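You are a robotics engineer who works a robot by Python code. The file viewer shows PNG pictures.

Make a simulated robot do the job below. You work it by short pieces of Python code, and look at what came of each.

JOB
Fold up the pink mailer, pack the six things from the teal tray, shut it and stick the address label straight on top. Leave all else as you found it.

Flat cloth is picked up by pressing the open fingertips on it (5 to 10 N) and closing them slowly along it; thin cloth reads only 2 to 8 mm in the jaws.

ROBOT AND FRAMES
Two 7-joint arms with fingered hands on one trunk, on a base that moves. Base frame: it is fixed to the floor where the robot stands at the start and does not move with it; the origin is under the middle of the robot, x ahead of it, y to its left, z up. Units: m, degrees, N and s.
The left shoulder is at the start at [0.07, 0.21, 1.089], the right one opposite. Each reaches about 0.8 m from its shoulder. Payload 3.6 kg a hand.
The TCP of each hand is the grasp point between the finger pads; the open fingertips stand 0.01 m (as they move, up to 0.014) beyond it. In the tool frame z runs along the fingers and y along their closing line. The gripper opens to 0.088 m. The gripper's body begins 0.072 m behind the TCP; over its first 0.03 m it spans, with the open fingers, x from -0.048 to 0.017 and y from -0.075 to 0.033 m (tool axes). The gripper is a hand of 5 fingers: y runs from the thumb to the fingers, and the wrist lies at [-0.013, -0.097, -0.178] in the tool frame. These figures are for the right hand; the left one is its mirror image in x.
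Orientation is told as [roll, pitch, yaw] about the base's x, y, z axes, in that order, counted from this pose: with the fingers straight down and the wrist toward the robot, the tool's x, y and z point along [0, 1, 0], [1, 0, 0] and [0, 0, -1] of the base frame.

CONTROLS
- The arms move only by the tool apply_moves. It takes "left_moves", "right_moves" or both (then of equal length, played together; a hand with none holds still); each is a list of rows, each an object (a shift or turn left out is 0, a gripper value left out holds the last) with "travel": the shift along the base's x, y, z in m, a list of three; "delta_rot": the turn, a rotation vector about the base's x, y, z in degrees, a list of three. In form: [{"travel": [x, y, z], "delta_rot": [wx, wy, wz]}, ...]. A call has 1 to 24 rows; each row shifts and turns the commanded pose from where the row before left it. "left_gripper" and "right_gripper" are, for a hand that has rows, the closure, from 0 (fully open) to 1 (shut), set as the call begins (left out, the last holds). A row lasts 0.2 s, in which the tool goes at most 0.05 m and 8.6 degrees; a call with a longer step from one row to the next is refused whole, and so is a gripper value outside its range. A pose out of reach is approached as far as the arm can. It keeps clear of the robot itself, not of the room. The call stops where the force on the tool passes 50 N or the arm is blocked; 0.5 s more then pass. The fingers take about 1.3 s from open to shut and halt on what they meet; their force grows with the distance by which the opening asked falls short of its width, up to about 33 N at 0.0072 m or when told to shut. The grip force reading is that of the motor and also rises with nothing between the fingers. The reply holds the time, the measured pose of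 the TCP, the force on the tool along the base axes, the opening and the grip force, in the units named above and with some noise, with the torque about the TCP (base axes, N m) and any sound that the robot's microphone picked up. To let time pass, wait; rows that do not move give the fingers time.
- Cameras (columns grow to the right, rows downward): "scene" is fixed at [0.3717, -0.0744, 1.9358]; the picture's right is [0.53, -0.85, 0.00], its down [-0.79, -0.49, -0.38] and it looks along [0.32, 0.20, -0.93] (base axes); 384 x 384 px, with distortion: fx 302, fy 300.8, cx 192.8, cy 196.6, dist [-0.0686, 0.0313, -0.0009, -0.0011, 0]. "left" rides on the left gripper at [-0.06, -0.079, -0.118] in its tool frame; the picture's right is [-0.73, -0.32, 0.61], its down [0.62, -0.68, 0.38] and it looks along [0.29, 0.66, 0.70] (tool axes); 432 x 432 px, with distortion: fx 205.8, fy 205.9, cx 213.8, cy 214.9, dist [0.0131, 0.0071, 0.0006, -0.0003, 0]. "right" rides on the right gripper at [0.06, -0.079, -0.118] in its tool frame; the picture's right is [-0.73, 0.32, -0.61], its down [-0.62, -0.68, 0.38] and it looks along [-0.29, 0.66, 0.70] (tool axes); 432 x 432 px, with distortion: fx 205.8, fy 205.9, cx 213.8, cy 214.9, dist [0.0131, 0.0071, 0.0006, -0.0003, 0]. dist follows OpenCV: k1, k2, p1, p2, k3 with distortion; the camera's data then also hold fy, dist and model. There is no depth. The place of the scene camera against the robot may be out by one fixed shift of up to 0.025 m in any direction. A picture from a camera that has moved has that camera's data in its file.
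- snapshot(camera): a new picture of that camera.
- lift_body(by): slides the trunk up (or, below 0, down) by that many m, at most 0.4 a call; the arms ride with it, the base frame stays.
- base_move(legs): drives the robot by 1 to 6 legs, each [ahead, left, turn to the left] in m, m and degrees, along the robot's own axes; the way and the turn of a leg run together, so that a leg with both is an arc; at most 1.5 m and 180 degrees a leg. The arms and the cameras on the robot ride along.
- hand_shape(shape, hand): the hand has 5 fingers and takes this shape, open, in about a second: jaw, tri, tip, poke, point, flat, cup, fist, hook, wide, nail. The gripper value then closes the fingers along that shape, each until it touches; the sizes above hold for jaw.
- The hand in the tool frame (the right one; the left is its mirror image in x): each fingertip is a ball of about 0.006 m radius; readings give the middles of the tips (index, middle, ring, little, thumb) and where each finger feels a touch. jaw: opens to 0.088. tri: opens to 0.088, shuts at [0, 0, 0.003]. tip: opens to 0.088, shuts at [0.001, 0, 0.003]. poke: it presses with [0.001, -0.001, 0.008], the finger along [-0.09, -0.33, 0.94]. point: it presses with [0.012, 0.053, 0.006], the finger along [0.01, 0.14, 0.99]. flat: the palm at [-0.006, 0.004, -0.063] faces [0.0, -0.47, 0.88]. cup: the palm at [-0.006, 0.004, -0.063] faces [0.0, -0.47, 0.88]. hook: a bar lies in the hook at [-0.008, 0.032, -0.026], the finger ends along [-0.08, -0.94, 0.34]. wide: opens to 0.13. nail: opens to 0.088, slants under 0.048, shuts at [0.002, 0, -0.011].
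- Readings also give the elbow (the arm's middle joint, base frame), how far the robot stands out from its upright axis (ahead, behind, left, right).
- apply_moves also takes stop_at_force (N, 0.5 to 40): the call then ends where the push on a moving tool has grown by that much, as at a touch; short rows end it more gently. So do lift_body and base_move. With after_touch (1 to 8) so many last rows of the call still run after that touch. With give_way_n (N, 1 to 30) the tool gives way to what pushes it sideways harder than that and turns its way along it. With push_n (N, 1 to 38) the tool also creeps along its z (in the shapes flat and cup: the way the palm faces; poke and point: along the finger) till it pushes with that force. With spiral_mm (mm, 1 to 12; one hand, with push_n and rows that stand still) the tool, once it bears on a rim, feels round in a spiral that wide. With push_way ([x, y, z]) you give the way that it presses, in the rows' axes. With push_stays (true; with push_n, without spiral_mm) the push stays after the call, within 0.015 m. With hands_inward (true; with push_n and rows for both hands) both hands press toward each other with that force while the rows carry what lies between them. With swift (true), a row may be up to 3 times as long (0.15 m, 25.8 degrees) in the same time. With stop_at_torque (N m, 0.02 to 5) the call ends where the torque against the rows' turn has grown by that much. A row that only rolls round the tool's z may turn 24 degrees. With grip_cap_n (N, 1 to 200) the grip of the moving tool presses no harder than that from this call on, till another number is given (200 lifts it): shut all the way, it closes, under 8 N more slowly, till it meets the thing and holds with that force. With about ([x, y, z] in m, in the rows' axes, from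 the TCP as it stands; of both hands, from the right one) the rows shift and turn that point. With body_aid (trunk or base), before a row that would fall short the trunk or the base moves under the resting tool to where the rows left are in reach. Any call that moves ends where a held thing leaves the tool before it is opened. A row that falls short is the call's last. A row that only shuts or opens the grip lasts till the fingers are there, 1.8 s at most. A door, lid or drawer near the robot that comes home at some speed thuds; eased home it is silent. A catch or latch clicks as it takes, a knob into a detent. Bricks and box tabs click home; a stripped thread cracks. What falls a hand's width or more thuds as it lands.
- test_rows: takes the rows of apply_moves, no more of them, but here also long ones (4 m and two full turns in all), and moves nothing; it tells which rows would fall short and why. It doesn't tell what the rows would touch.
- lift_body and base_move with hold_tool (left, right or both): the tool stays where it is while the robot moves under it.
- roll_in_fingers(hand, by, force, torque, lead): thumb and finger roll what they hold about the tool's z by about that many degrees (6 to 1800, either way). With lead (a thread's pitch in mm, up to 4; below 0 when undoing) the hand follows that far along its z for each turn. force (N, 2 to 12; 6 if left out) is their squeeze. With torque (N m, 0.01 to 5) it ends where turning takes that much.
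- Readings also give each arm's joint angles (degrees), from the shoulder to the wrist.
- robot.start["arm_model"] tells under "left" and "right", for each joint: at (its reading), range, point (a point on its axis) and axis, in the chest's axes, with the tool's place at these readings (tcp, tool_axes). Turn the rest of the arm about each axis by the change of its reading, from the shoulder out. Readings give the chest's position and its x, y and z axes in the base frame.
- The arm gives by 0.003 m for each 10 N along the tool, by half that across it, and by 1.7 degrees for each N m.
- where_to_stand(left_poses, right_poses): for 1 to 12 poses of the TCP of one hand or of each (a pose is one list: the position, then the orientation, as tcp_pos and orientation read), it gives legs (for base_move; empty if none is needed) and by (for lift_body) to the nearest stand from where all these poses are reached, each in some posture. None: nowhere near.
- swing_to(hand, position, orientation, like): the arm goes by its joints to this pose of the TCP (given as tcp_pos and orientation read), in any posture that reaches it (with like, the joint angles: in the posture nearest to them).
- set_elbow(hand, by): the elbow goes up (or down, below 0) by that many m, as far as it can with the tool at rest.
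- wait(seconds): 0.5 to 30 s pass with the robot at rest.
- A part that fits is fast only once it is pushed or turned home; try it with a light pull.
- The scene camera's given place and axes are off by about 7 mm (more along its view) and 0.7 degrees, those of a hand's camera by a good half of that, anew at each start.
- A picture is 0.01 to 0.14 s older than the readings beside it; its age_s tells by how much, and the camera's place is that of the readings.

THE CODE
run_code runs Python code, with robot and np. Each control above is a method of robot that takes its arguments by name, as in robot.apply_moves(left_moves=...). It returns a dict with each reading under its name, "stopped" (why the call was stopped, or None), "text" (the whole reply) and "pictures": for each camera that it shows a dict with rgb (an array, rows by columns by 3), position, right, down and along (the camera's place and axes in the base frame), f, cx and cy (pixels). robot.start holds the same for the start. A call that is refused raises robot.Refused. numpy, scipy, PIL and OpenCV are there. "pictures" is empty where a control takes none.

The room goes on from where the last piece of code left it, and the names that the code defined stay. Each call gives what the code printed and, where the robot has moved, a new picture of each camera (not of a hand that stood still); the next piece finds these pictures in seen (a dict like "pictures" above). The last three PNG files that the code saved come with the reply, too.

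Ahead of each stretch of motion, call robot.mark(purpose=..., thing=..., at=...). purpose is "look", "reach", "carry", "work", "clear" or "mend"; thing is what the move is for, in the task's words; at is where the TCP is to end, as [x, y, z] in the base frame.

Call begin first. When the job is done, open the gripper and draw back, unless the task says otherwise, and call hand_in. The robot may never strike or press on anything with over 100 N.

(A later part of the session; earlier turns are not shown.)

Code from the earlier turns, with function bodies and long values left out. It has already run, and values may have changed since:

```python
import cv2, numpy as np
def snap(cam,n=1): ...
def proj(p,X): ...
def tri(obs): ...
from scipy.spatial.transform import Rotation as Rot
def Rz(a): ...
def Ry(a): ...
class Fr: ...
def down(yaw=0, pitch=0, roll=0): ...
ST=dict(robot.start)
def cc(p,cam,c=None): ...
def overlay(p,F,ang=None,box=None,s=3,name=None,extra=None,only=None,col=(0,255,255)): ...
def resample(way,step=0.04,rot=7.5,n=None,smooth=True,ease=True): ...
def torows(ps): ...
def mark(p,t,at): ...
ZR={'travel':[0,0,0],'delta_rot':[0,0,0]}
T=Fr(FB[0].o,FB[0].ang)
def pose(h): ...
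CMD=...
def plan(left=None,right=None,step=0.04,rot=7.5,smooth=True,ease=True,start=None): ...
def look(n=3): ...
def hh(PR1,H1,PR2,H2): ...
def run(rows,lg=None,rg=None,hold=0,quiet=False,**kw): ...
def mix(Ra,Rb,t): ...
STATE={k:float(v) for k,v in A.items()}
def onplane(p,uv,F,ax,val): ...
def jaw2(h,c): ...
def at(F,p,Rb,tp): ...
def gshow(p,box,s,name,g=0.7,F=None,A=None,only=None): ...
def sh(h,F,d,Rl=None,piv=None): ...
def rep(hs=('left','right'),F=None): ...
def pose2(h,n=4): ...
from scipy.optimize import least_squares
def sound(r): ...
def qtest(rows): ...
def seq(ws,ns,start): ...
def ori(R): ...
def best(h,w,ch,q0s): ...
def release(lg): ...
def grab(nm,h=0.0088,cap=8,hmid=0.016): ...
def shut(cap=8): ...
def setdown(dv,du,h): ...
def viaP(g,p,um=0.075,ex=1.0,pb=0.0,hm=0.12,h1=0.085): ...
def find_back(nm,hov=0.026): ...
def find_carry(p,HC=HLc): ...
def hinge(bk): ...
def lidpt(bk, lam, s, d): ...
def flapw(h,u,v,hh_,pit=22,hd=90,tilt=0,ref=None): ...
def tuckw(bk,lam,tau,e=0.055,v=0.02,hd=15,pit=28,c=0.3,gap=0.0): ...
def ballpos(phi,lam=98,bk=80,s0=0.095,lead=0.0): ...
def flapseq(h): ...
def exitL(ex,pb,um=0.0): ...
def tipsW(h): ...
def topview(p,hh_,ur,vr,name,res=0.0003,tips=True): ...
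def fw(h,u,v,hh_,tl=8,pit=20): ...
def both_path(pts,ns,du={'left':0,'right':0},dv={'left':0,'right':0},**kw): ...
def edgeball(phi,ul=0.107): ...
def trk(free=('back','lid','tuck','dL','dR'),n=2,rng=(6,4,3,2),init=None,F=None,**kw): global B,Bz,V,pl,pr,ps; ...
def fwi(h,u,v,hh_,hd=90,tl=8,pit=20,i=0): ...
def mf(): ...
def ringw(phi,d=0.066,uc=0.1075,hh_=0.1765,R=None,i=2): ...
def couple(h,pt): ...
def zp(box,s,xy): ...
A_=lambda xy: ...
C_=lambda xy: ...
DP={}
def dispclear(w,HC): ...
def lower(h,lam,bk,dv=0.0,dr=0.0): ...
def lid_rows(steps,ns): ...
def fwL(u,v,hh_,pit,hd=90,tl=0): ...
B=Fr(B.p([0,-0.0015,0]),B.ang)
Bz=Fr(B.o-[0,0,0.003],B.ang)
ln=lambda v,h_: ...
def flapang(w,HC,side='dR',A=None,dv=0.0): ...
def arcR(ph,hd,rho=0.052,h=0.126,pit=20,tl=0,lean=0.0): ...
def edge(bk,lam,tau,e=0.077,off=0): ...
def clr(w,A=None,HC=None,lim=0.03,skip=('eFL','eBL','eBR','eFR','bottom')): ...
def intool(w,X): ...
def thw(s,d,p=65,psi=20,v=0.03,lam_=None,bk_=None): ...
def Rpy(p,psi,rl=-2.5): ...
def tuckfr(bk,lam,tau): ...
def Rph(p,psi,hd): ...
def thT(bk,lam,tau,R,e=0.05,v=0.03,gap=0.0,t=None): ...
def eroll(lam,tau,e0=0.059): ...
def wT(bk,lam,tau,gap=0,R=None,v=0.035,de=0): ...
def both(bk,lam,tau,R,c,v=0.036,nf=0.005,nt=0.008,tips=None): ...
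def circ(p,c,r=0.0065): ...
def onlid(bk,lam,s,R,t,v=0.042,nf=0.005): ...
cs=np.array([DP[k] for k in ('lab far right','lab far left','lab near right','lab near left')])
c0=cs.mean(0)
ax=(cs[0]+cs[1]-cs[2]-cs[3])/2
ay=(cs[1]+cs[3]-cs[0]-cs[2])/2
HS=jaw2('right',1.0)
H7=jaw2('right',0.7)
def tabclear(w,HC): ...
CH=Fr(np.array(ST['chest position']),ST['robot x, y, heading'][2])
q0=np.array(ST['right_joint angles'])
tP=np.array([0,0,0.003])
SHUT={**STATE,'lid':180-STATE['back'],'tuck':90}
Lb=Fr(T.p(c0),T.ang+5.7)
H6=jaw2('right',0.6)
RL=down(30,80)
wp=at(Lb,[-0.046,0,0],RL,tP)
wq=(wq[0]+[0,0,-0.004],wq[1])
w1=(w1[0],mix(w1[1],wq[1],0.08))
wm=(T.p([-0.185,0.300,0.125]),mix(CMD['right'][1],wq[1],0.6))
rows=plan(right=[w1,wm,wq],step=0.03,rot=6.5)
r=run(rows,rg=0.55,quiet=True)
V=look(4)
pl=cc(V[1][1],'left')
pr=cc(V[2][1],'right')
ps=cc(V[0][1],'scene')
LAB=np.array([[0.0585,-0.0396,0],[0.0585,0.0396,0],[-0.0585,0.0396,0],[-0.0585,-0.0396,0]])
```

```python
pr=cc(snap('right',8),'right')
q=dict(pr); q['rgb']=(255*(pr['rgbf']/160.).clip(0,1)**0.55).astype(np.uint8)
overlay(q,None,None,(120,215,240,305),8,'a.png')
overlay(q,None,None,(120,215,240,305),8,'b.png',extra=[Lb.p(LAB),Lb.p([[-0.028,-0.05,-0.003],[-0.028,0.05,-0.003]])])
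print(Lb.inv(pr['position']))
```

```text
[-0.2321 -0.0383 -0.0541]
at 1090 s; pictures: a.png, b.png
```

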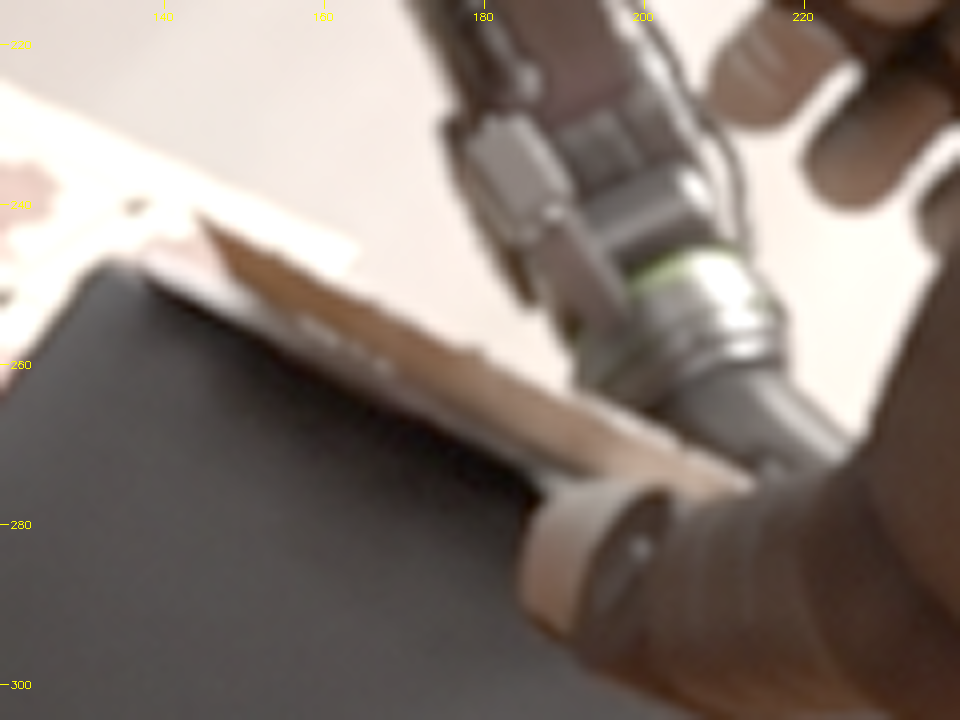

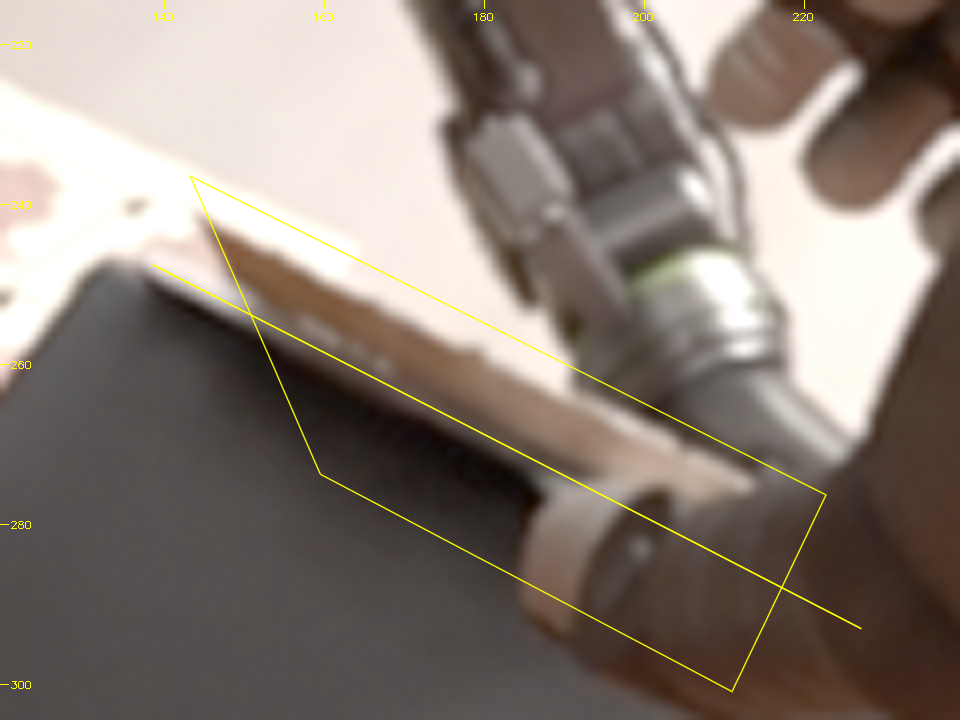

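```python
X,e=tri([(pr,(144.3,241.0)),(ps,(161.2,249.7))]); print(Lb.inv(X).round(4),e)
for uv in [(144.3,241.0),(165,251.6),(190,264.3),(213,275)]: print(onplane(pr,uv,Lb,0,-0.0585).round(4))
for uv in [(136,248),(160,259.5),(186,272.5)]: print('bar',onplane(pr,uv,Lb,0,-0.028).round(4))
print('bar scene',onplane(ps,(161,241.5),Lb,2,-0.005).round(4),onplane(ps,(185.5,246.2),Lb,2,-0.005).round(4))
print('err',Lb.inv(pose('right')[0])-Lb.inv(CMD['right'][0]))
```

```text
[-0.0571  0.0379 -0.0026] [1.1, 0.3]
[-0.0585  0.0362 -0.0032]
[-0.0585  0.0148 -0.0034]
[-0.0585 -0.0101 -0.0034]
[-0.0585 -0.0317 -0.0027]
bar [-0.028   0.052  -0.0046]
bar [-0.028   0.0239 -0.0039]
bar [-0.028  -0.0057 -0.0035]
bar scene [-0.0276  0.0466 -0.005 ] [-0.0284 -0.0443 -0.005 ]
err [ 0.0006  0.     -0.0009]
at 1090 s; pictures: none, as the robot has not moved
```

```python
Lb=Fr(Lb.p([0.0008,-0.0008,-0.003]),Lb.ang)
wp=at(Lb,[-0.0465,0,0.0008],RL,tP)
rows=plan(right=[wp],step=0.014,rot=5)
mark('reach','address label',wp[0])
r=run(rows,quiet=True); rep(('right',),Lb)
r=run({'right':[ZR]},rg=1.0,grip_cap_n=12,quiet=True); print(sound(r),r['right_opening'],r['right_finger_force']); rep(('right',),Lb); print(np.array(ST['right_fingertips']).round(4))
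pr=cc(snap('right',4),'right'); ps=cc(snap('scene',3),'scene')
q=dict(pr); q['rgb']=(255*(pr['rgbf']/200.).clip(0,1)**0.6).astype(np.uint8)
overlay(q,None,None,(100,170,300,330),5,'a.png',extra=[Lb.p(LAB)]); overlay(ps,None,None,(140,200,220,280),10,'b.png',extra=[Lb.p(LAB)])
```

```text
right F [-0.7  0.4  1. ] tips [[-0.0428, 0.0082, 0.0265], [-0.0361, -0.0037, 0.0261], [-0.031, -0.0172, 0.0285], [-0.0505, -0.0015, -0.026]]
    touch [None, None, None, None, None]
[] 0.0 11.8
right F [0.9 0.7 4.6] tips [[-0.0468, 0.0066, 0.0054], [-0.0403, -0.006, 0.0066], [-0.0347, -0.0194, 0.0072], [-0.0468, 0.0007, -0.0028]]
    touch [[-0.0456, 0.006, 0.0019], [-0.0398, -0.0055, 0.0032], [-0.0341, -0.0194, 0.0029], [-0.0375, -0.036, 0.0032], [-0.0455, -0.0001, 0.0022]]
[[ 0.0056  0.0028  0.0036]
 [-0.0086  0.0039  0.0027]
 [-0.023   0.0041  0.0007]
 [-0.0361  0.0019 -0.0106]
 [ 0.0005 -0.0058  0.0022]]
at 1094 s; pictures: scene, right, a.png, b.png
```

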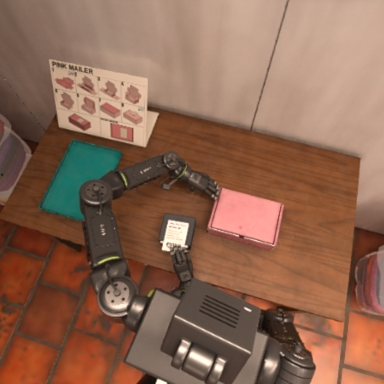

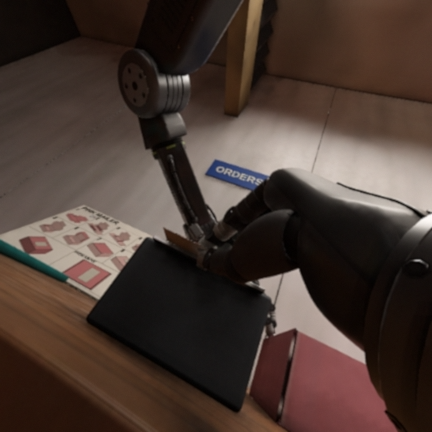

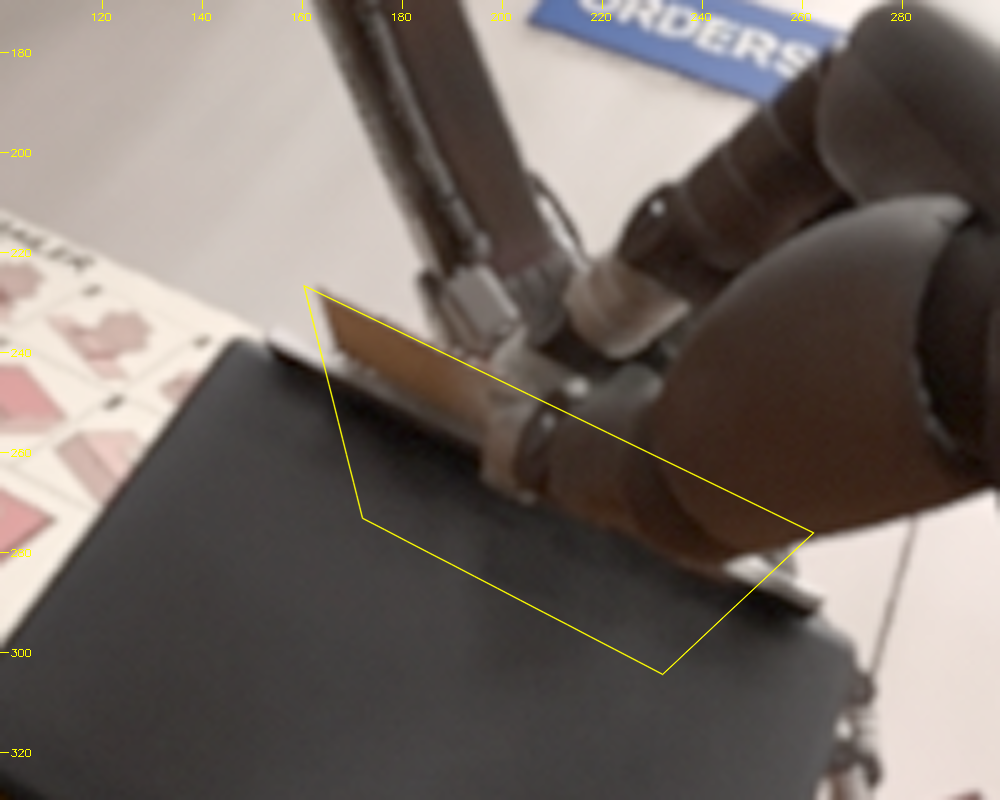

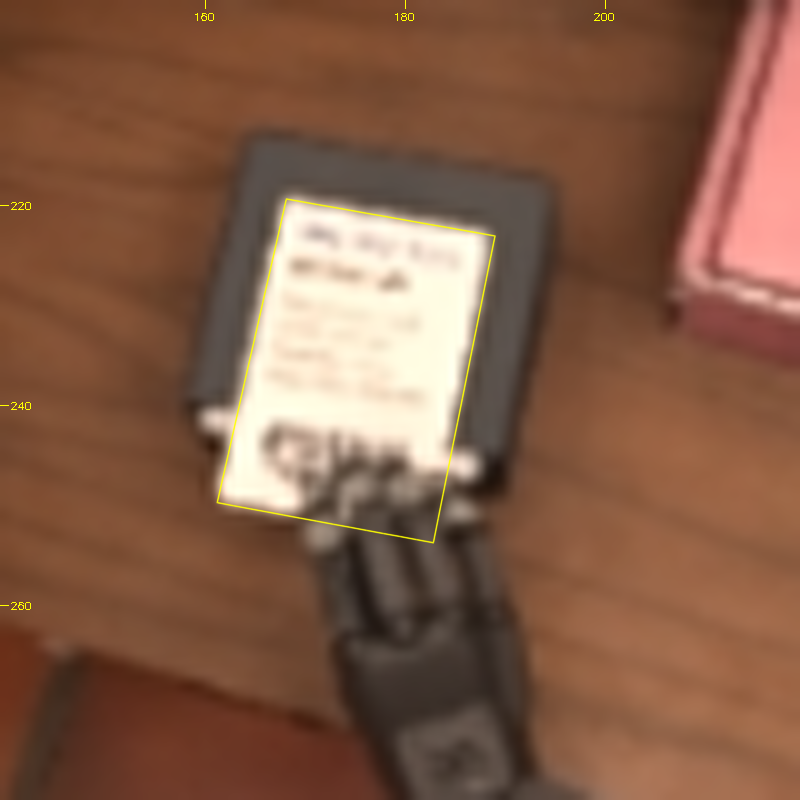

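```python
w1=sh('right',Lb,[-0.006,0,0.010]); w2=sh('right',Lb,[-0.020,0,0.040])
mark('carry','address label',w2[0])
rows={'right':torows(seq([w1,w2],[3,5],CMD['right']))}
r=run(rows,quiet=True,stop_at_force=10); print(sound(r),r['right_opening'],r['right_finger_force']); rep(('right',),Lb); print(np.array(ST['right_fingertips']).round(4))
pr=cc(snap('right',4),'right'); ps=cc(snap('scene',3),'scene')
q=dict(pr); q['rgb']=(255*(pr['rgbf']/200.).clip(0,1)**0.6).astype(np.uint8)
LH=CMD['right'][0]+(Lb.p(LAB)-wp[0])
overlay(q,None,None,(100,170,300,330),5,'a.png',extra=[LH]); overlay(ps,None,None,(140,200,220,280),10,'b.png',extra=[LH])
```

```text
[] 0.0 12.3
right F [ 0.2  0.1 -0.3] tips [[-0.0687, 0.0072, 0.0404], [-0.0612, -0.006, 0.0437], [-0.0577, -0.0215, 0.0414], [-0.0677, 0.0007, 0.0342]]
    touch [[-0.0707, 0.0074, 0.0371], [-0.0614, -0.0072, 0.0406], None, None, [-0.0682, 0.0018, 0.0377]]
[[ 0.0066  0.0008  0.0035]
 [-0.0086  0.0039  0.0027]
 [-0.0237  0.0007 -0.0015]
 [-0.0348 -0.0004 -0.0111]
 [ 0.0005 -0.0058  0.0022]]
at 1096 s; pictures: scene, right, a.png, b.png
```

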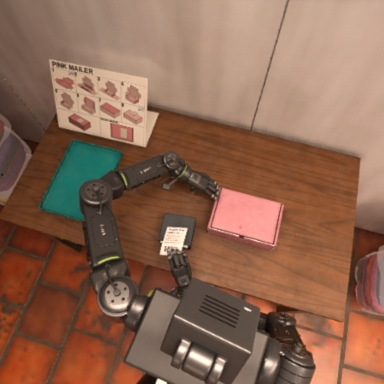

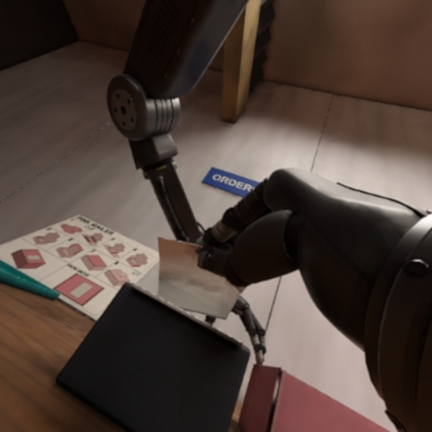

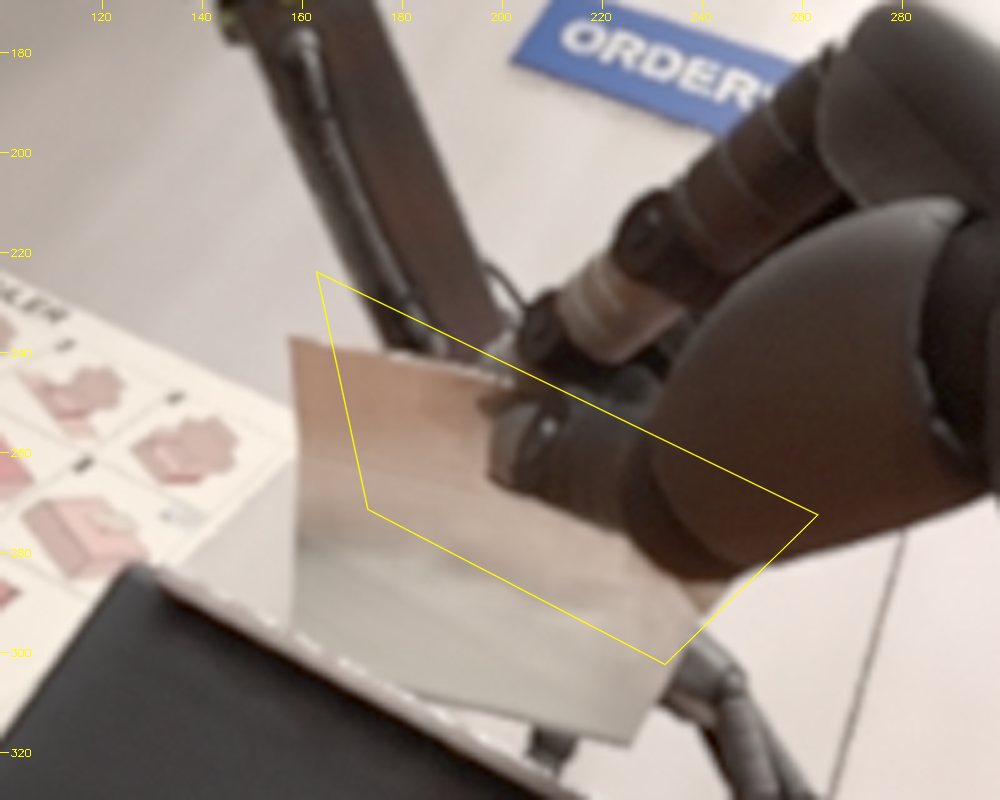

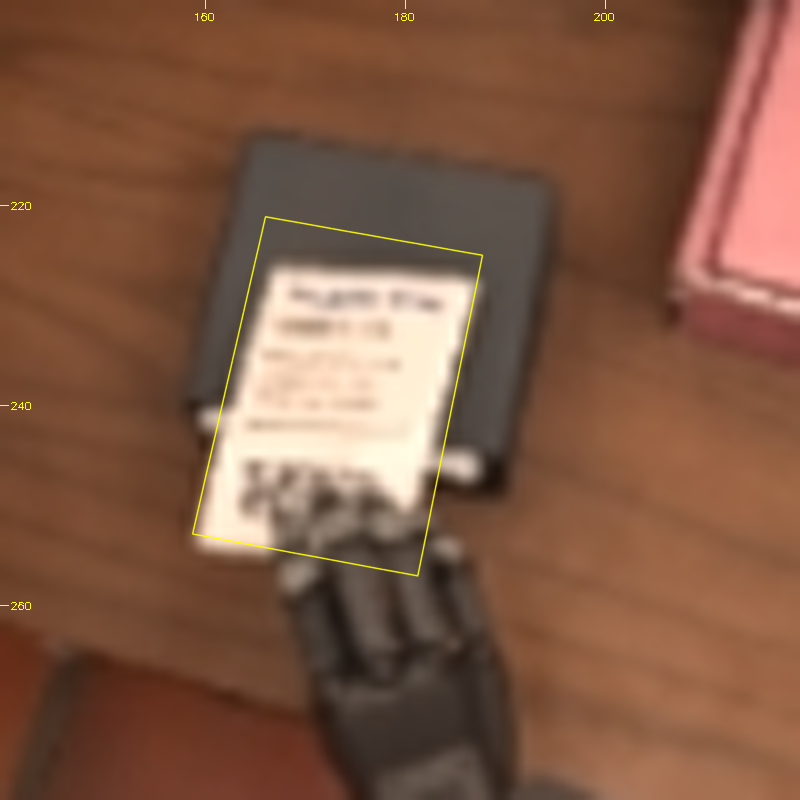

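```python
for nm,a,b in[('near left',(157.6,237.0),(159.3,254.2)),('far right',(225.5,318.7),(187.7,227.0))]:
    X,e=tri([(pr,a),(ps,b)]); print(nm,Lb.inv(X).round(4),e)
print('far left on disp',onplane(ps,(167,226),Lb,2,0.001).round(4), proj(pr,Lb.p(onplane(ps,(167,226),Lb,2,0.001))))
pr=cc(snap('right',8),'right'); q=dict(pr); q['rgb']=(255*(pr['rgbf']/200.).clip(0,1)**0.6).astype(np.uint8)
overlay(q,None,None,(145,215,265,330),8,'a.png')
```

```text
near left [-0.0802  0.0374  0.0289] [1.5, 0.3]
far right [ 0.0369 -0.039   0.0208] [0.3, 0.1]
far left on disp [0.0323 0.0381 0.001 ] [154.8715 302.1257]
at 1096 s; pictures: a.png
```

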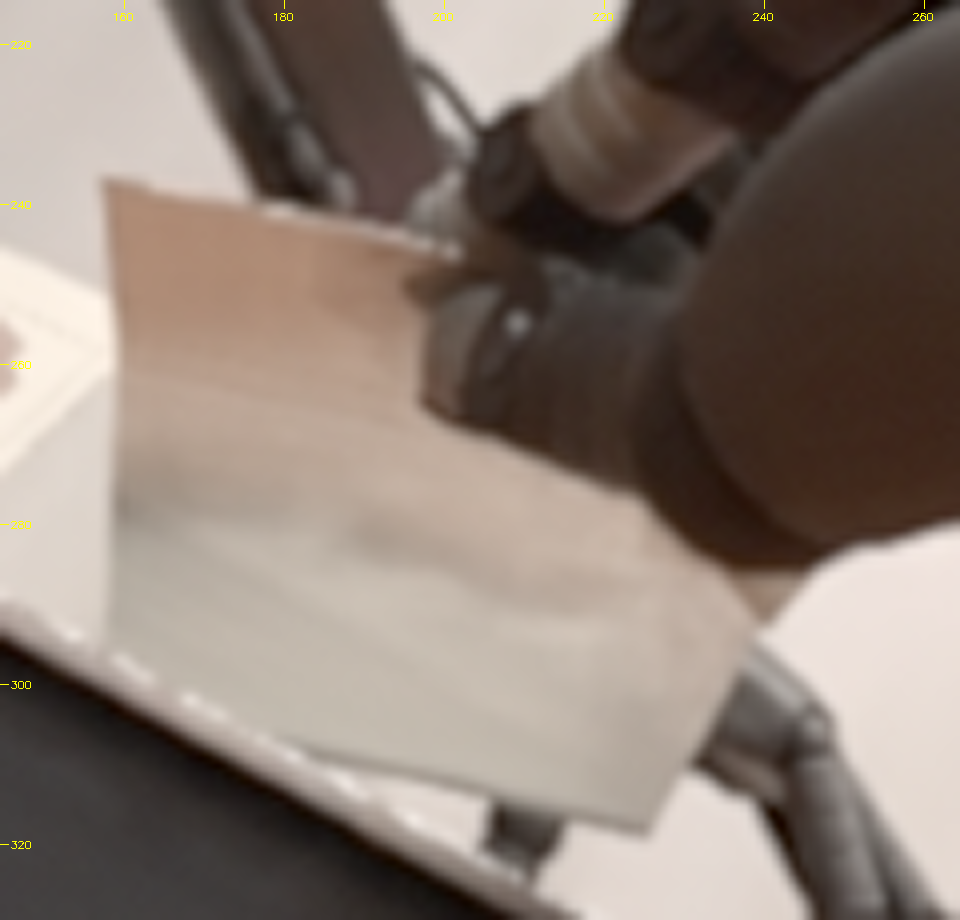

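```python
for X in ([-0.075,-0.039,0.048],[-0.078,-0.039,0.028]): print(X,proj(pr,Lb.p(X)).round(1),proj(ps,Lb.p(X)).round(1))
for uv in [(225.5,318.7),(231.5,307),(238.5,295.5),(245.5,286)]: print('right edge',onplane(pr,uv,Lb,1,-0.039).round(4))
for uv in [(157.6,237),(159.3,259),(159,278),(158,295)]: print('left edge',onplane(pr,uv,Lb,1,0.0378).round(4))
for uv in [(157.6,237),(178,240.3),(200,244.7)]: print('near edge',onplane(pr,uv,Lb,0,-0.079).round(4))
for uv in [(182,307.7),(203,313),(225.5,318.7)]: print('far edge',onplane(pr,uv,Lb,0,0.035).round(4))
print(np.array(ST['right_touch'][:2]),ST['right_touch'][2:], Lb.inv(pose('right')[0]),Lb.inv(CMD['right'][0]))
```

```text
[-0.075, -0.039, 0.048] [264.2 263.6] [181.2 255.6]
[-0.078, -0.039, 0.028] [256.5 288.6] [181.3 257.6]
right edge [ 0.0396 -0.039   0.0212]
right edge [ 0.0251 -0.039   0.0322]
right edge [ 0.0024 -0.039   0.0405]
right edge [-0.0225 -0.039   0.0444]
left edge [-0.0763  0.0378  0.03  ]
left edge [-0.0431  0.0378  0.0251]
left edge [-0.0097  0.0378  0.0175]
left edge [0.0259 0.0378 0.008 ]
near edge [-0.079   0.0368  0.0291]
near edge [-0.079   0.0229  0.0336]
near edge [-0.079   0.0076  0.0379]
far edge [0.035  0.0093 0.0093]
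far edge [ 0.035  -0.0139  0.0147]
far edge [ 0.035  -0.0386  0.0205]
[[ 0.0078 -0.0027  0.0025]
 [-0.0095  0.0007  0.0025]] [None, None, [0.0017, -0.0023, 0.0017]] [-0.0684 -0.0003  0.0403] [-0.0691 -0.0015  0.0413]
at 1096 s; pictures: none, as the robot has not moved
```

```python
wa_=pose2('right',2); CMD['right']=wa_; CMD['left']=pose2('left',2)
CN=np.array([[0.037,-0.039,0.021],[0.033,0.038,0.003],[-0.078,0.0375,0.0295],[-0.075,-0.039,0.049]])  # FR FL NL NR
LT=(Lb.p(CN)-wa_[0])@wa_[1]; print(LT.round(4))
def labpose(LT,far,slope,yaw=0):
    ey=(LT[1]-LT[0]+LT[2]-LT[3]); ey/=np.linalg.norm(ey); ex=(LT[0]+LT[1]-LT[2]-LT[3]); ex-=ey*(ex@ey); ex/=np.linalg.norm(ex)
    M=np.array([ex,ey,np.cross(ex,ey)]).T; R=Rz(yaw)@Ry(slope)@M.T
    return at(B,far,R,(LT[0]+LT[1])/2)
H5L=jaw2('left',0.5)
for sl in (16,20,24):
    w=labpose(LT,[0.0585,-0.021,0.076],sl); print(sl,B.inv(w[0]).round(3),ori(B.R.T@w[1]),clr(w,SHUT,HS,0.03),tabclear(w,HS),best('right',w,CH,[np.array(ST['right_joint angles'])]))
whov=labpose(LT,[0.052,-0.021,0.112],20)
w1=sh('right',Lb,[-0.005,-0.025,0.040]); w1=(w1[0],mix(w1[1],whov[1],0.15))
w2=(B.p([-0.125,0.06,0.165]),mix(CMD['right'][1],whov[1],0.7))
wlh=at(B,[0.030,0.105,0.135],down(-90,5),tP); wl1=sh('left',B,[0,0,0.035])
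wlp=at(B,[0.028,-0.021,0.081],down(-90,0),tP)
rows=plan(right=[w1,w2,whov],left=[wl1,wlh],step=0.022,rot=5); print(len(rows['right']),qtest(rows))
print(best('left',wlp,CH,[np.array(ST['left_joint angles'])]),hh(wlp,H5L,labpose(LT,[0.0585,-0.021,0.076],20),HS))
N=len(rows['right']); PR_=resample([CMD['right'],w1,w2,whov],0.022,5,N); PL_=resample([CMD['left'],wl1,wlh],0.022,5,N)
for a,b in zip(PR_,PL_):
    X=a[0]+LT@a[1].T; Y=b[0]+H5L[0]@b[1].T
    print(B.inv(X)[:2].round(3).tolist(),round((np.linalg.norm(X[:,None]-Y[None],axis=2)-H5L[1]).min(),3),hh(a,HS,b,H5L)[0],min(list(clr(a,SHUT,HS,0.2).values())),dispclear(a,HS),min(list(clr(b,SHUT,H5L,0.2).values())))
```

```text
[[-0.0864 -0.0061  0.074 ]
 [-0.0178 -0.017   0.112 ]
 [ 0.0375 -0.0085  0.0125]
 [-0.0302  0.0038 -0.0263]]
16 [-0.044 -0.023  0.108] [65.20172439101601, -75.78522372626261, -36.6581984013891] {'front/th': (9.6, 'tm'), 'lid/th': (13.1, 'tm'), 'lid/rest': (27.6, 'f2'), 'tuck/th': (13.5, 'tm')} (-10, 'wrist') ([19, 38, -71, 100, -112, -59, 154], 0.428)
20 [-0.041 -0.023  0.115] [57.27744471539691, -72.41682795666107, -29.032857034273256] {'front/th': (19.3, 'tm'), 'lid/th': (21.9, 'tm'), 'tuck/th': (22.3, 'tm')} (9, 'wrist') ([18, 40, -70, 105, -106, -55, 150], 0.411)
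24 [-0.038 -0.023  0.122] [51.897781783136516, -68.83309588087396, -23.954969035971153] {'front/th': (29.1, 'tm')} (28, 'wrist') ([17, 41, -67, 109, -100, -50, 146], 0.394)
17 every row is in reach
([84, 20, -104, 78, -70, 41, 143], 0.501) (37, 'f0p', 'f2')
[[-0.102, 0.196, 0.091], [-0.114, 0.272, 0.073]] 0.133 199 (132.3, 'f3') (21, 't0') (15.2, 'f2')
[[-0.104, 0.191, 0.1], [-0.115, 0.268, 0.082]] 0.131 201 (134.3, 'f3') (30, 't0') (15.9, 'f1')
[[-0.105, 0.181, 0.117], [-0.116, 0.258, 0.1]] 0.128 203 (139.4, 'f3') (48, 't') (19.0, 'f1')
[[-0.106, 0.165, 0.128], [-0.116, 0.242, 0.114]] 0.131 210 (141.9, 'f3') (62, 't') (23.6, 'f1')
[[-0.101, 0.145, 0.131], [-0.11, 0.223, 0.118]] 0.132 215 (136.6, 'f3') (66, 't') (29.2, 'f1')
[[-0.093, 0.126, 0.133], [-0.101, 0.204, 0.121]] 0.126 209 (128.5, 'f2') (68, 't') (35.4, 'f1')
[[-0.082, 0.108, 0.133], [-0.089, 0.186, 0.123]] 0.12 199 (120.8, 'f2') (75, 't') (39.7, 'f1')
[[-0.071, 0.091, 0.134], [-0.077, 0.169, 0.124]] 0.113 189 (113.7, 'f2') (84, 't0') (42.7, 'f1')
[[-0.059, 0.074, 0.134], [-0.065, 0.152, 0.126]] 0.099 178 (106.2, 't0') (94, 't0') (45.0, 'f1')
[[-0.046, 0.057, 0.133], [-0.052, 0.136, 0.126]] 0.084 167 (98.2, 't0') (106, 't0') (47.1, 'f1')
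[[-0.034, 0.04, 0.133], [-0.039, 0.119, 0.127]] 0.07 156 (90.8, 't0') (119, 't0') (49.3, 'f1')
[[-0.022, 0.024, 0.131], [-0.026, 0.103, 0.127]] 0.057 145 (84.4, 't0') (127, 'cam') (51.3, 'f1')
[[-0.009, 0.007, 0.13], [-0.012, 0.086, 0.126]] 0.046 136 (78.6, 't0') (132, 'cam') (53.4, 'f1')
[[0.004, -0.009, 0.127], [0.001, 0.071, 0.124]] 0.04 126 (73.5, 't0') (138, 'cam') (55.2, 'f1')
[[0.017, -0.024, 0.123], [0.015, 0.055, 0.122]] 0.04 117 (68.6, 't') (145, 'cam') (53.1, 't0')
[[0.031, -0.039, 0.119], [0.03, 0.04, 0.118]] 0.046 109 (63.1, 't') (154, 'cam') (51.3, 't0')
[[0.045, -0.053, 0.114], [0.044, 0.026, 0.115]] 0.054 102 (58.2, 'tm') (164, 'cam') (50.1, 't0')
[[0.052, -0.061, 0.112], [0.052, 0.019, 0.112]] 0.059 99 (55.7, 'tm') (169, 'cam') (49.6, 't0')
at 1096 s; pictures: scene
```

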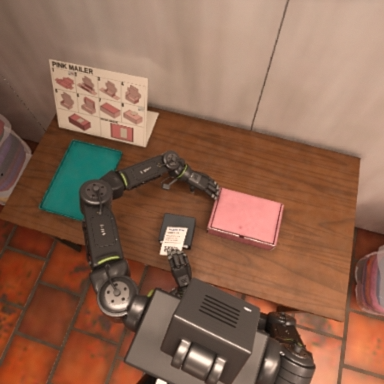

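```python
whov=labpose(LT,[0.052,-0.021,0.114],25)
w1=sh('right',Lb,[-0.005,-0.025,0.042]); w1=(w1[0],mix(w1[1],whov[1],0.12))
w2=(B.p([-0.120,0.06,0.172]),mix(CMD['right'][1],whov[1],0.7))
rows=plan(right=[w1,w2,whov],left=[wl1,wlh],step=0.022,rot=5); print(len(rows['right']),qtest(rows))
mark('carry','address label',whov[0])
r=run(rows,lg=0.5,quiet=True); print(sound(r),r['right_opening'],r['right_finger_force']); rep(); print(ST['right_joint angles'],T.inv(np.array(ST['right_elbow'])))
V=look(4); pl=cc(V[1][1],'left'); pr=cc(V[2][1],'right'); ps=cc(V[0][1],'scene')
wa_=pose2('right',2); LH=wa_[0]+LT@wa_[1].T; print(B.inv(LH).round(4))
overlay(ps,Bz,SHUT,(190,160,310,280),7.5,'a.png',extra=[LH],only=('lid',)); overlay(pl,Bz,SHUT,None,2.2,'b.png',extra=[LH],only=('lid',)); overlay(pr,Bz,SHUT,None,2.2,'c.png',extra=[LH],only=('lid',))
```

```text
17 every row is in reach
[] 0.0 12.0
left F [ 1.3 -0.2 -0.4] tips [[0.0217, 0.0779, 0.1371], [0.0357, 0.0787, 0.1378], [0.0499, 0.079, 0.1405], [0.0265, 0.1343, 0.1318]]
    touch [None, None, None, None, None]
right F [ 0.9 -0.2 -0.2] tips [[-0.0401, -0.0179, 0.1645], [-0.0367, -0.0302, 0.1613], [-0.0342, -0.0422, 0.1565], [-0.0428, -0.0195, 0.1574]]
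    touch [[-0.0416, -0.0171, 0.163], [-0.0381, -0.0278, 0.1578], None, None, [-0.0407, -0.0201, 0.16]]
[31.4, 46.2, -81.7, 119.0, -85.5, -58.8, 136.8] [-0.3345 -0.1717  0.1886]
[[ 0.0529 -0.0582  0.1134]
 [ 0.0524  0.021   0.1148]
 [-0.051   0.0187  0.1629]
 [-0.0512 -0.0603  0.1633]]
at 1101 s; pictures: scene, right, left, a.png, b.png, c.png
```

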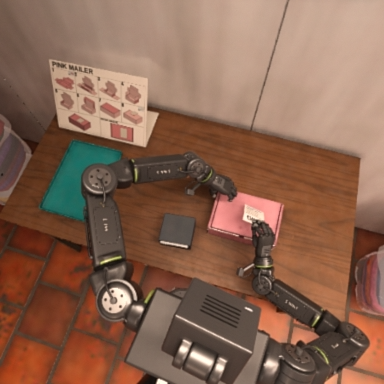

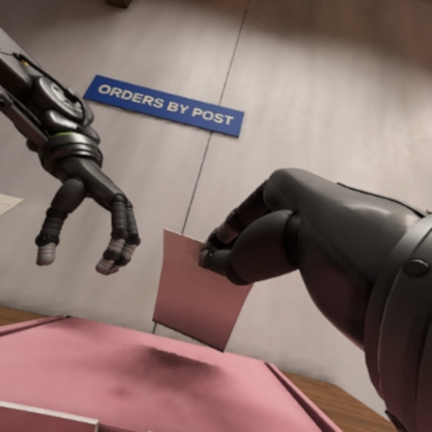

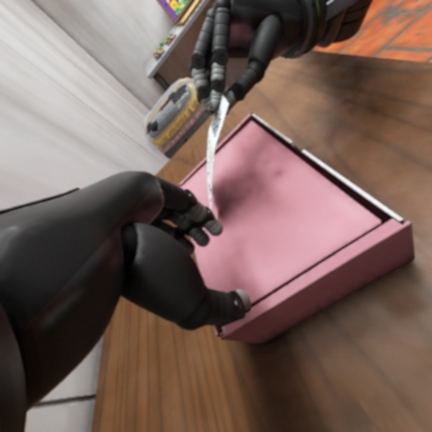

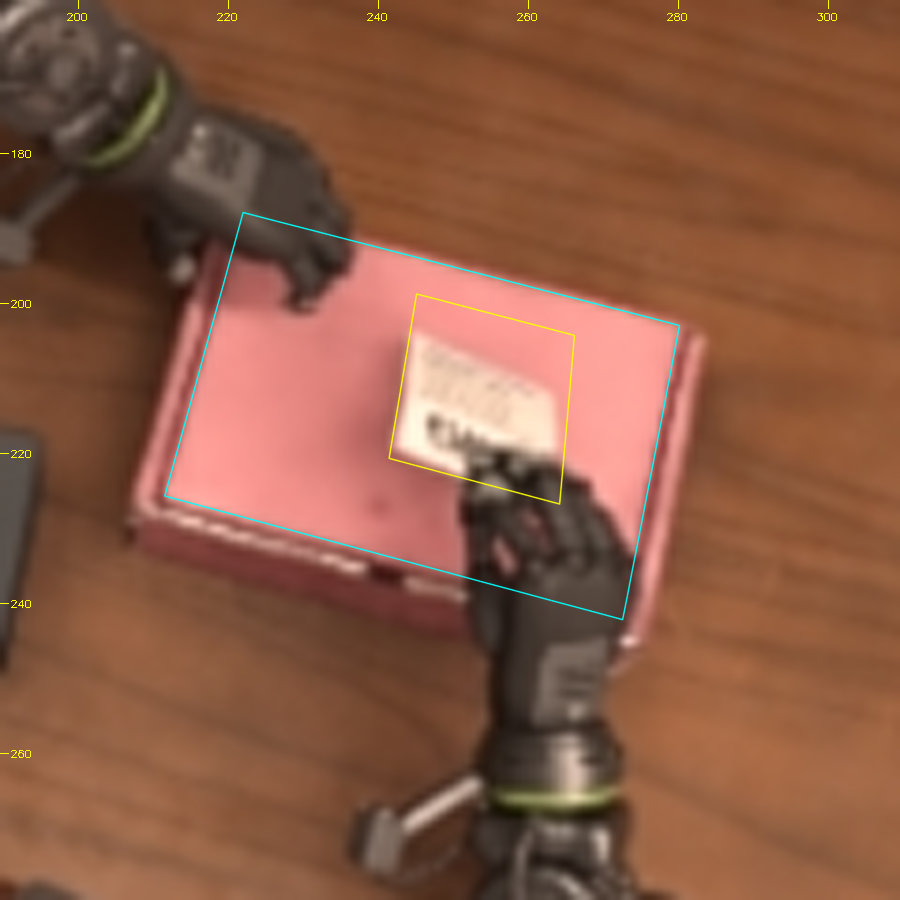

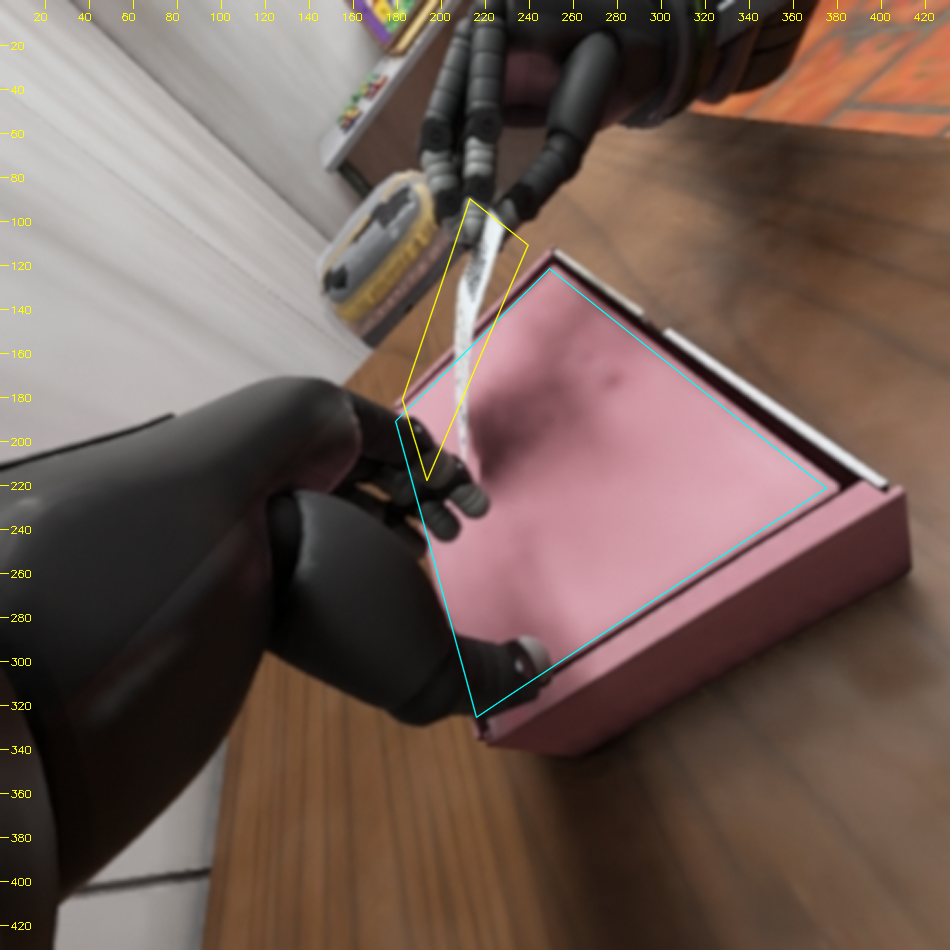

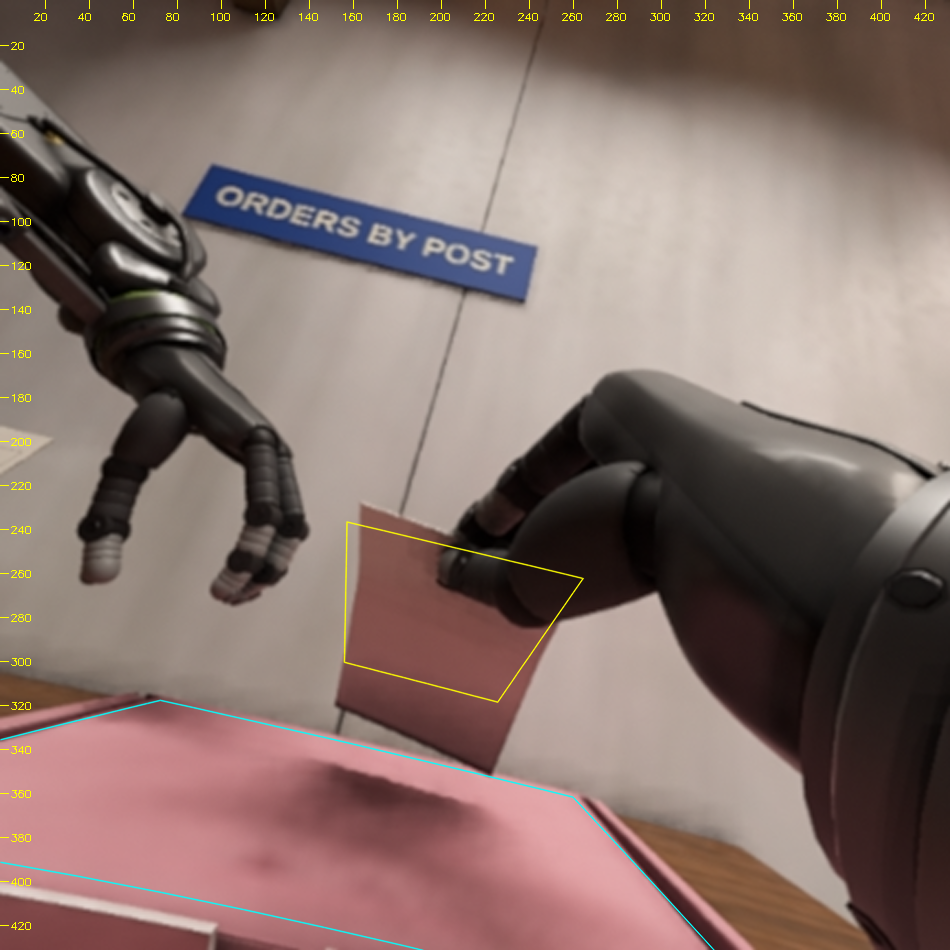

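```python
q=dict(pr); q['rgb']=(255*(pr['rgbf']/220.).clip(0,1)**0.7).astype(np.uint8)
overlay(q,None,None,(135,215,275,365),6.5,'a.png')
overlay(pl,None,None,(165,70,275,230),6,'b.png')
ps=cc(snap('scene',8),'scene'); gshow(ps,(232,192,276,236),20,'c.png',1.0)
for nm,a,b in[('NL',(163.4,228.3),(242.3,219.7)),('FL',(152.6,319.8),(245,203.7)),('FR',(223.2,351.3),(263.5,212))]:
    X,e=tri([(pr,a),(ps,b)]); print(nm,B.inv(X).round(4),e,proj(pl,X).round(1))
```

```text
NL [-0.0495  0.0168  0.1703] [0.2, 0.0] [232.2 104.6]
FL [0.0399 0.0163 0.0981] [0.6, 0.1] [210.5 214.6]
FR [ 0.031  -0.058   0.0875] [0.5, 0.1] [206.1 180.7]
at 1101 s; pictures: a.png, b.png, c.png
```

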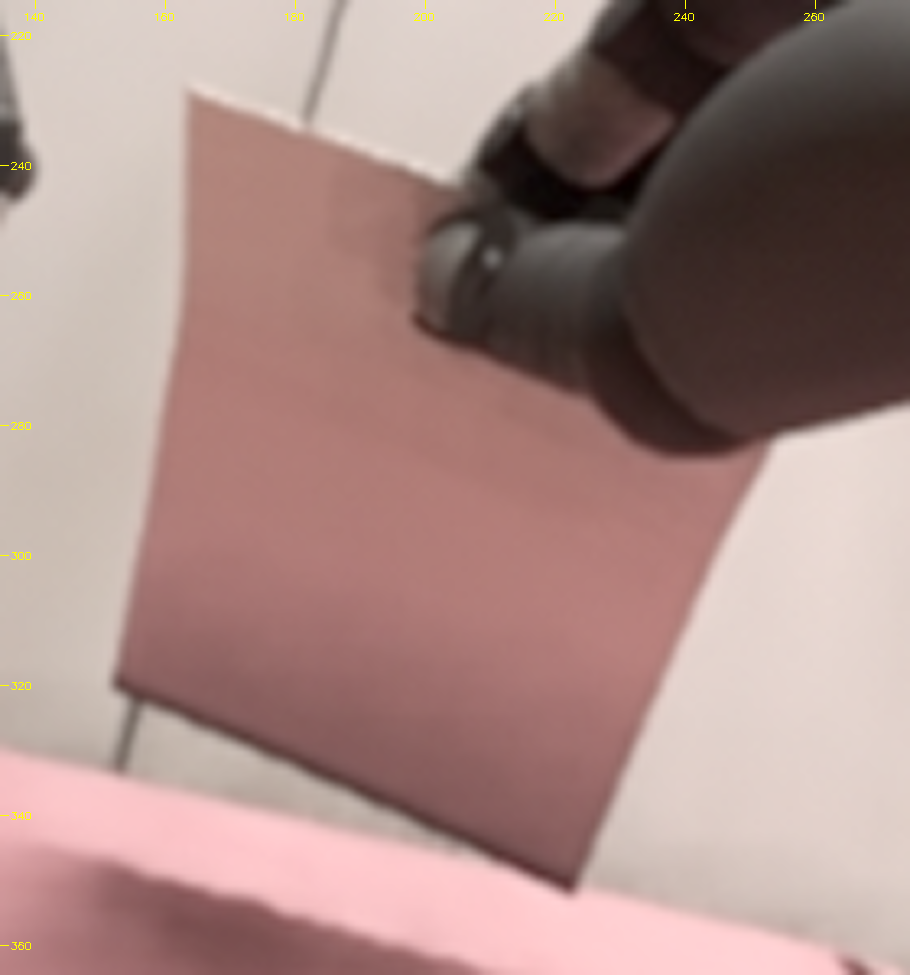

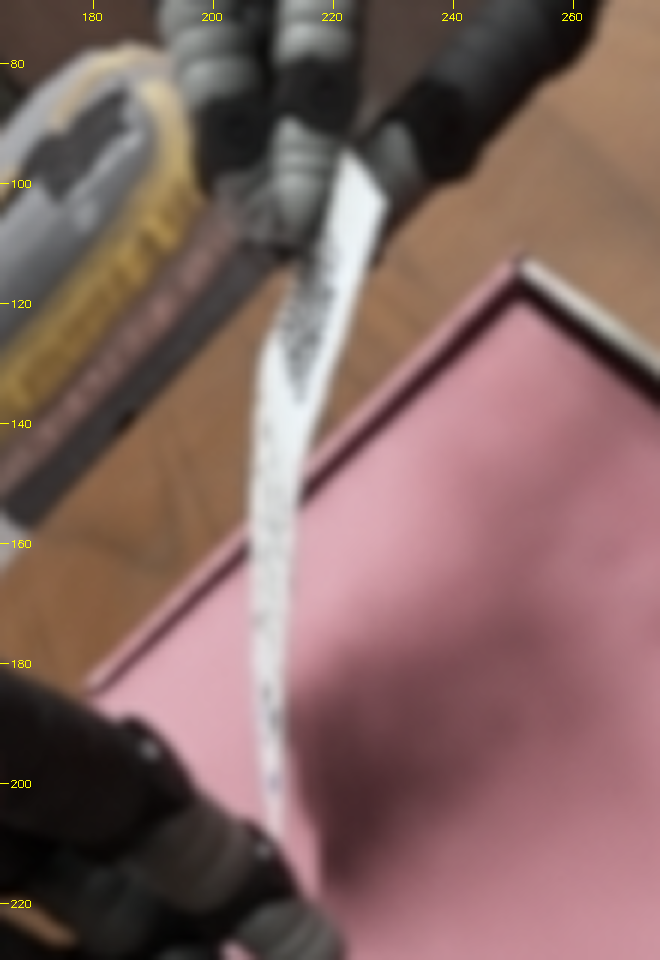

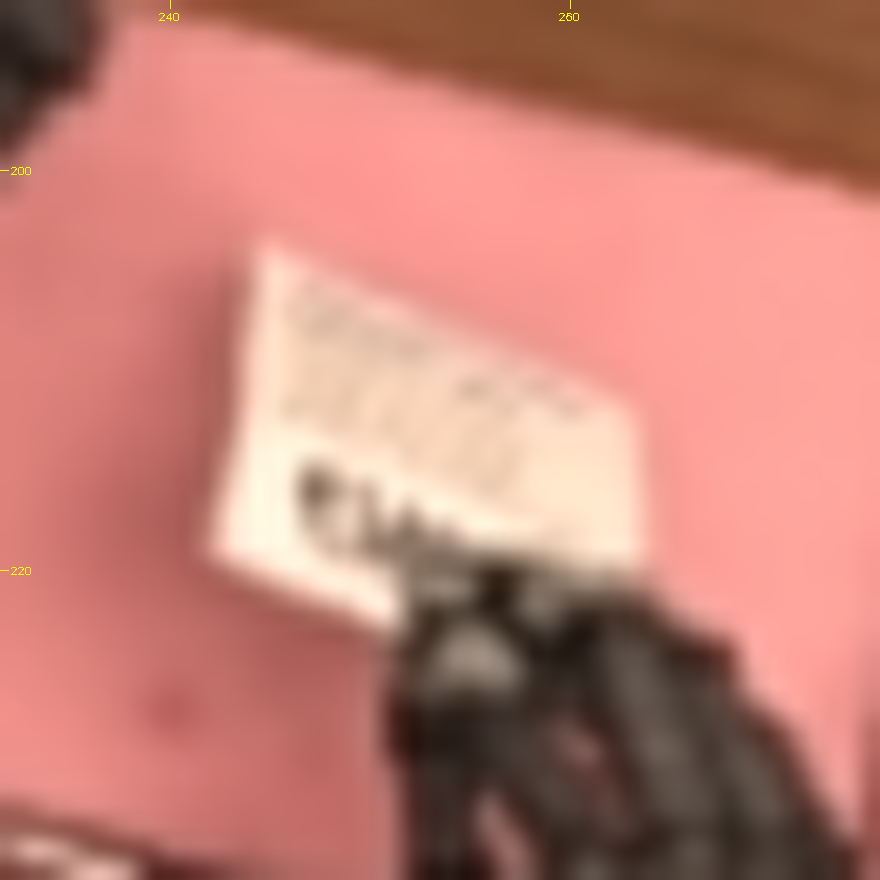

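```python
print(np.array(ST['right_fingertips']).round(4))
pr2=cc(snap('right',4),'right')
def corner(p,uv,win=4):
    g=cv2.cvtColor(p['rgb'],cv2.COLOR_RGB2GRAY).astype(np.float32); c=np.array([[uv]],np.float32)
    return cv2.cornerSubPix(g,c,(win,win),(-1,-1),(cv2.TERM_CRITERIA_EPS+cv2.TERM_CRITERIA_MAX_ITER,30,0.01))[0,0].astype(float)
for uv in [(163.4,228.3),(152.6,319.8),(223.2,351.3)]: print(corner(pr,uv).round(1),corner(pr2,uv).round(1))
# fit a bent strip: pinch-end pose + curvature, to all corner observations
def strip(x):
    R=Rot.from_rotvec(x[3:6]).as_matrix(); o=x[:3]; L,Wd=0.117,0.079; n=12; a=x[6]*(1-(1-(np.arange(n)+.5)/n)**2)
    pts=np.r_[[[0,0,0]],np.cumsum(np.c_[np.cos(a),0*a,-np.sin(a)]*L/n,0)]
    return [o+(pts+[0,s*Wd/2,0])@R.T for s in (1,-1)],R
def segd(p,X,uv):
    q=proj(p,B.p(X)); a,b=q[:-1],q[1:]; t=np.clip(np.sum((uv-a)*(b-a),1)/np.sum((b-a)**2,1),0,1); return np.linalg.norm(a+t[:,None]*(b-a)-uv,axis=1).min()
def fitstrip(obs,edges,x0):
    def res(x):
        (Le,Ri),R=strip(x); C={'NL':Le[0],'FL':Le[-1],'NR':Ri[0],'FR':Ri[-1]}; E={'L':Le,'R':Ri,'N':np.array([Le[0],Ri[0]]),'F':np.array([Le[-1],Ri[-1]])}
        return np.concatenate([(proj(p,B.p(C[k]))-uv)/s for p,k,uv,s in obs]+[[segd(p,E[k],np.array(uv))/s for p,k,uv,s in edges]])
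    s=least_squares(res,x0,x_scale=[.001]*3+[.01]*4); (Le,Ri),R=strip(s.x)
    print('rms',np.sqrt(np.mean(s.fun**2)).round(2),'axis',R[:,1].round(3),'root',R[:,0].round(3),'bend',np.degrees(s.x[6]).round(1)); C=np.array([Ri[-1],Le[-1],Le[0],Ri[0]]); print(C.round(4)); return s.x,C,R
obs=[(pr,'NL',(163.4,228.3),1),(pr,'FL',(152.2,320.0),1),(pr,'FR',(223.0,351.8),1),(ps,'NL',(241.8,219.4),.5),(ps,'FL',(244.6,203.3),.5),(ps,'FR',(263.4,211.8),.5),(pl,'NL',(229.3,102.8),2)]
edges=[(pr,'N',(203,243),1),(pr,'R',(253.3,283),1),(pr,'R',(240,312),1),(pr,'L',(162.6,262),1),(pr,'L',(158,292),1),(ps,'R',(263.8,219.5),.5),(ps,'N',(251,223.4),.5),(pl,'L',(214.5,152),2),(pl,'R',(206.2,160),2)]
xs,CN,RS=fitstrip(obs,edges,np.r_[-0.053,-0.022,0.165,0.1,0.5,-0.05,0.3])
```

```text
[[ 0.002   0.0024  0.0034]
 [-0.0109  0.0025  0.0011]
 [-0.0237  0.0007 -0.0015]
 [-0.0348 -0.0004 -0.0111]
 [-0.0004 -0.0049  0.0021]]
[163.6 228.6] [163.6 228.6]
[151.6 319.5] [151.6 319.5]
[222.4 352.4] [222.4 352.5]
rms 0.93 axis [0.11  0.983 0.144] root [ 0.95  -0.062 -0.306] bend 32.7
[[ 0.0325 -0.0588  0.0866]
 [ 0.0413  0.0189  0.098 ]
 [-0.0479  0.0182  0.1712]
 [-0.0566 -0.0595  0.1598]]
at 1101 s; pictures: none, as the robot has not moved
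```

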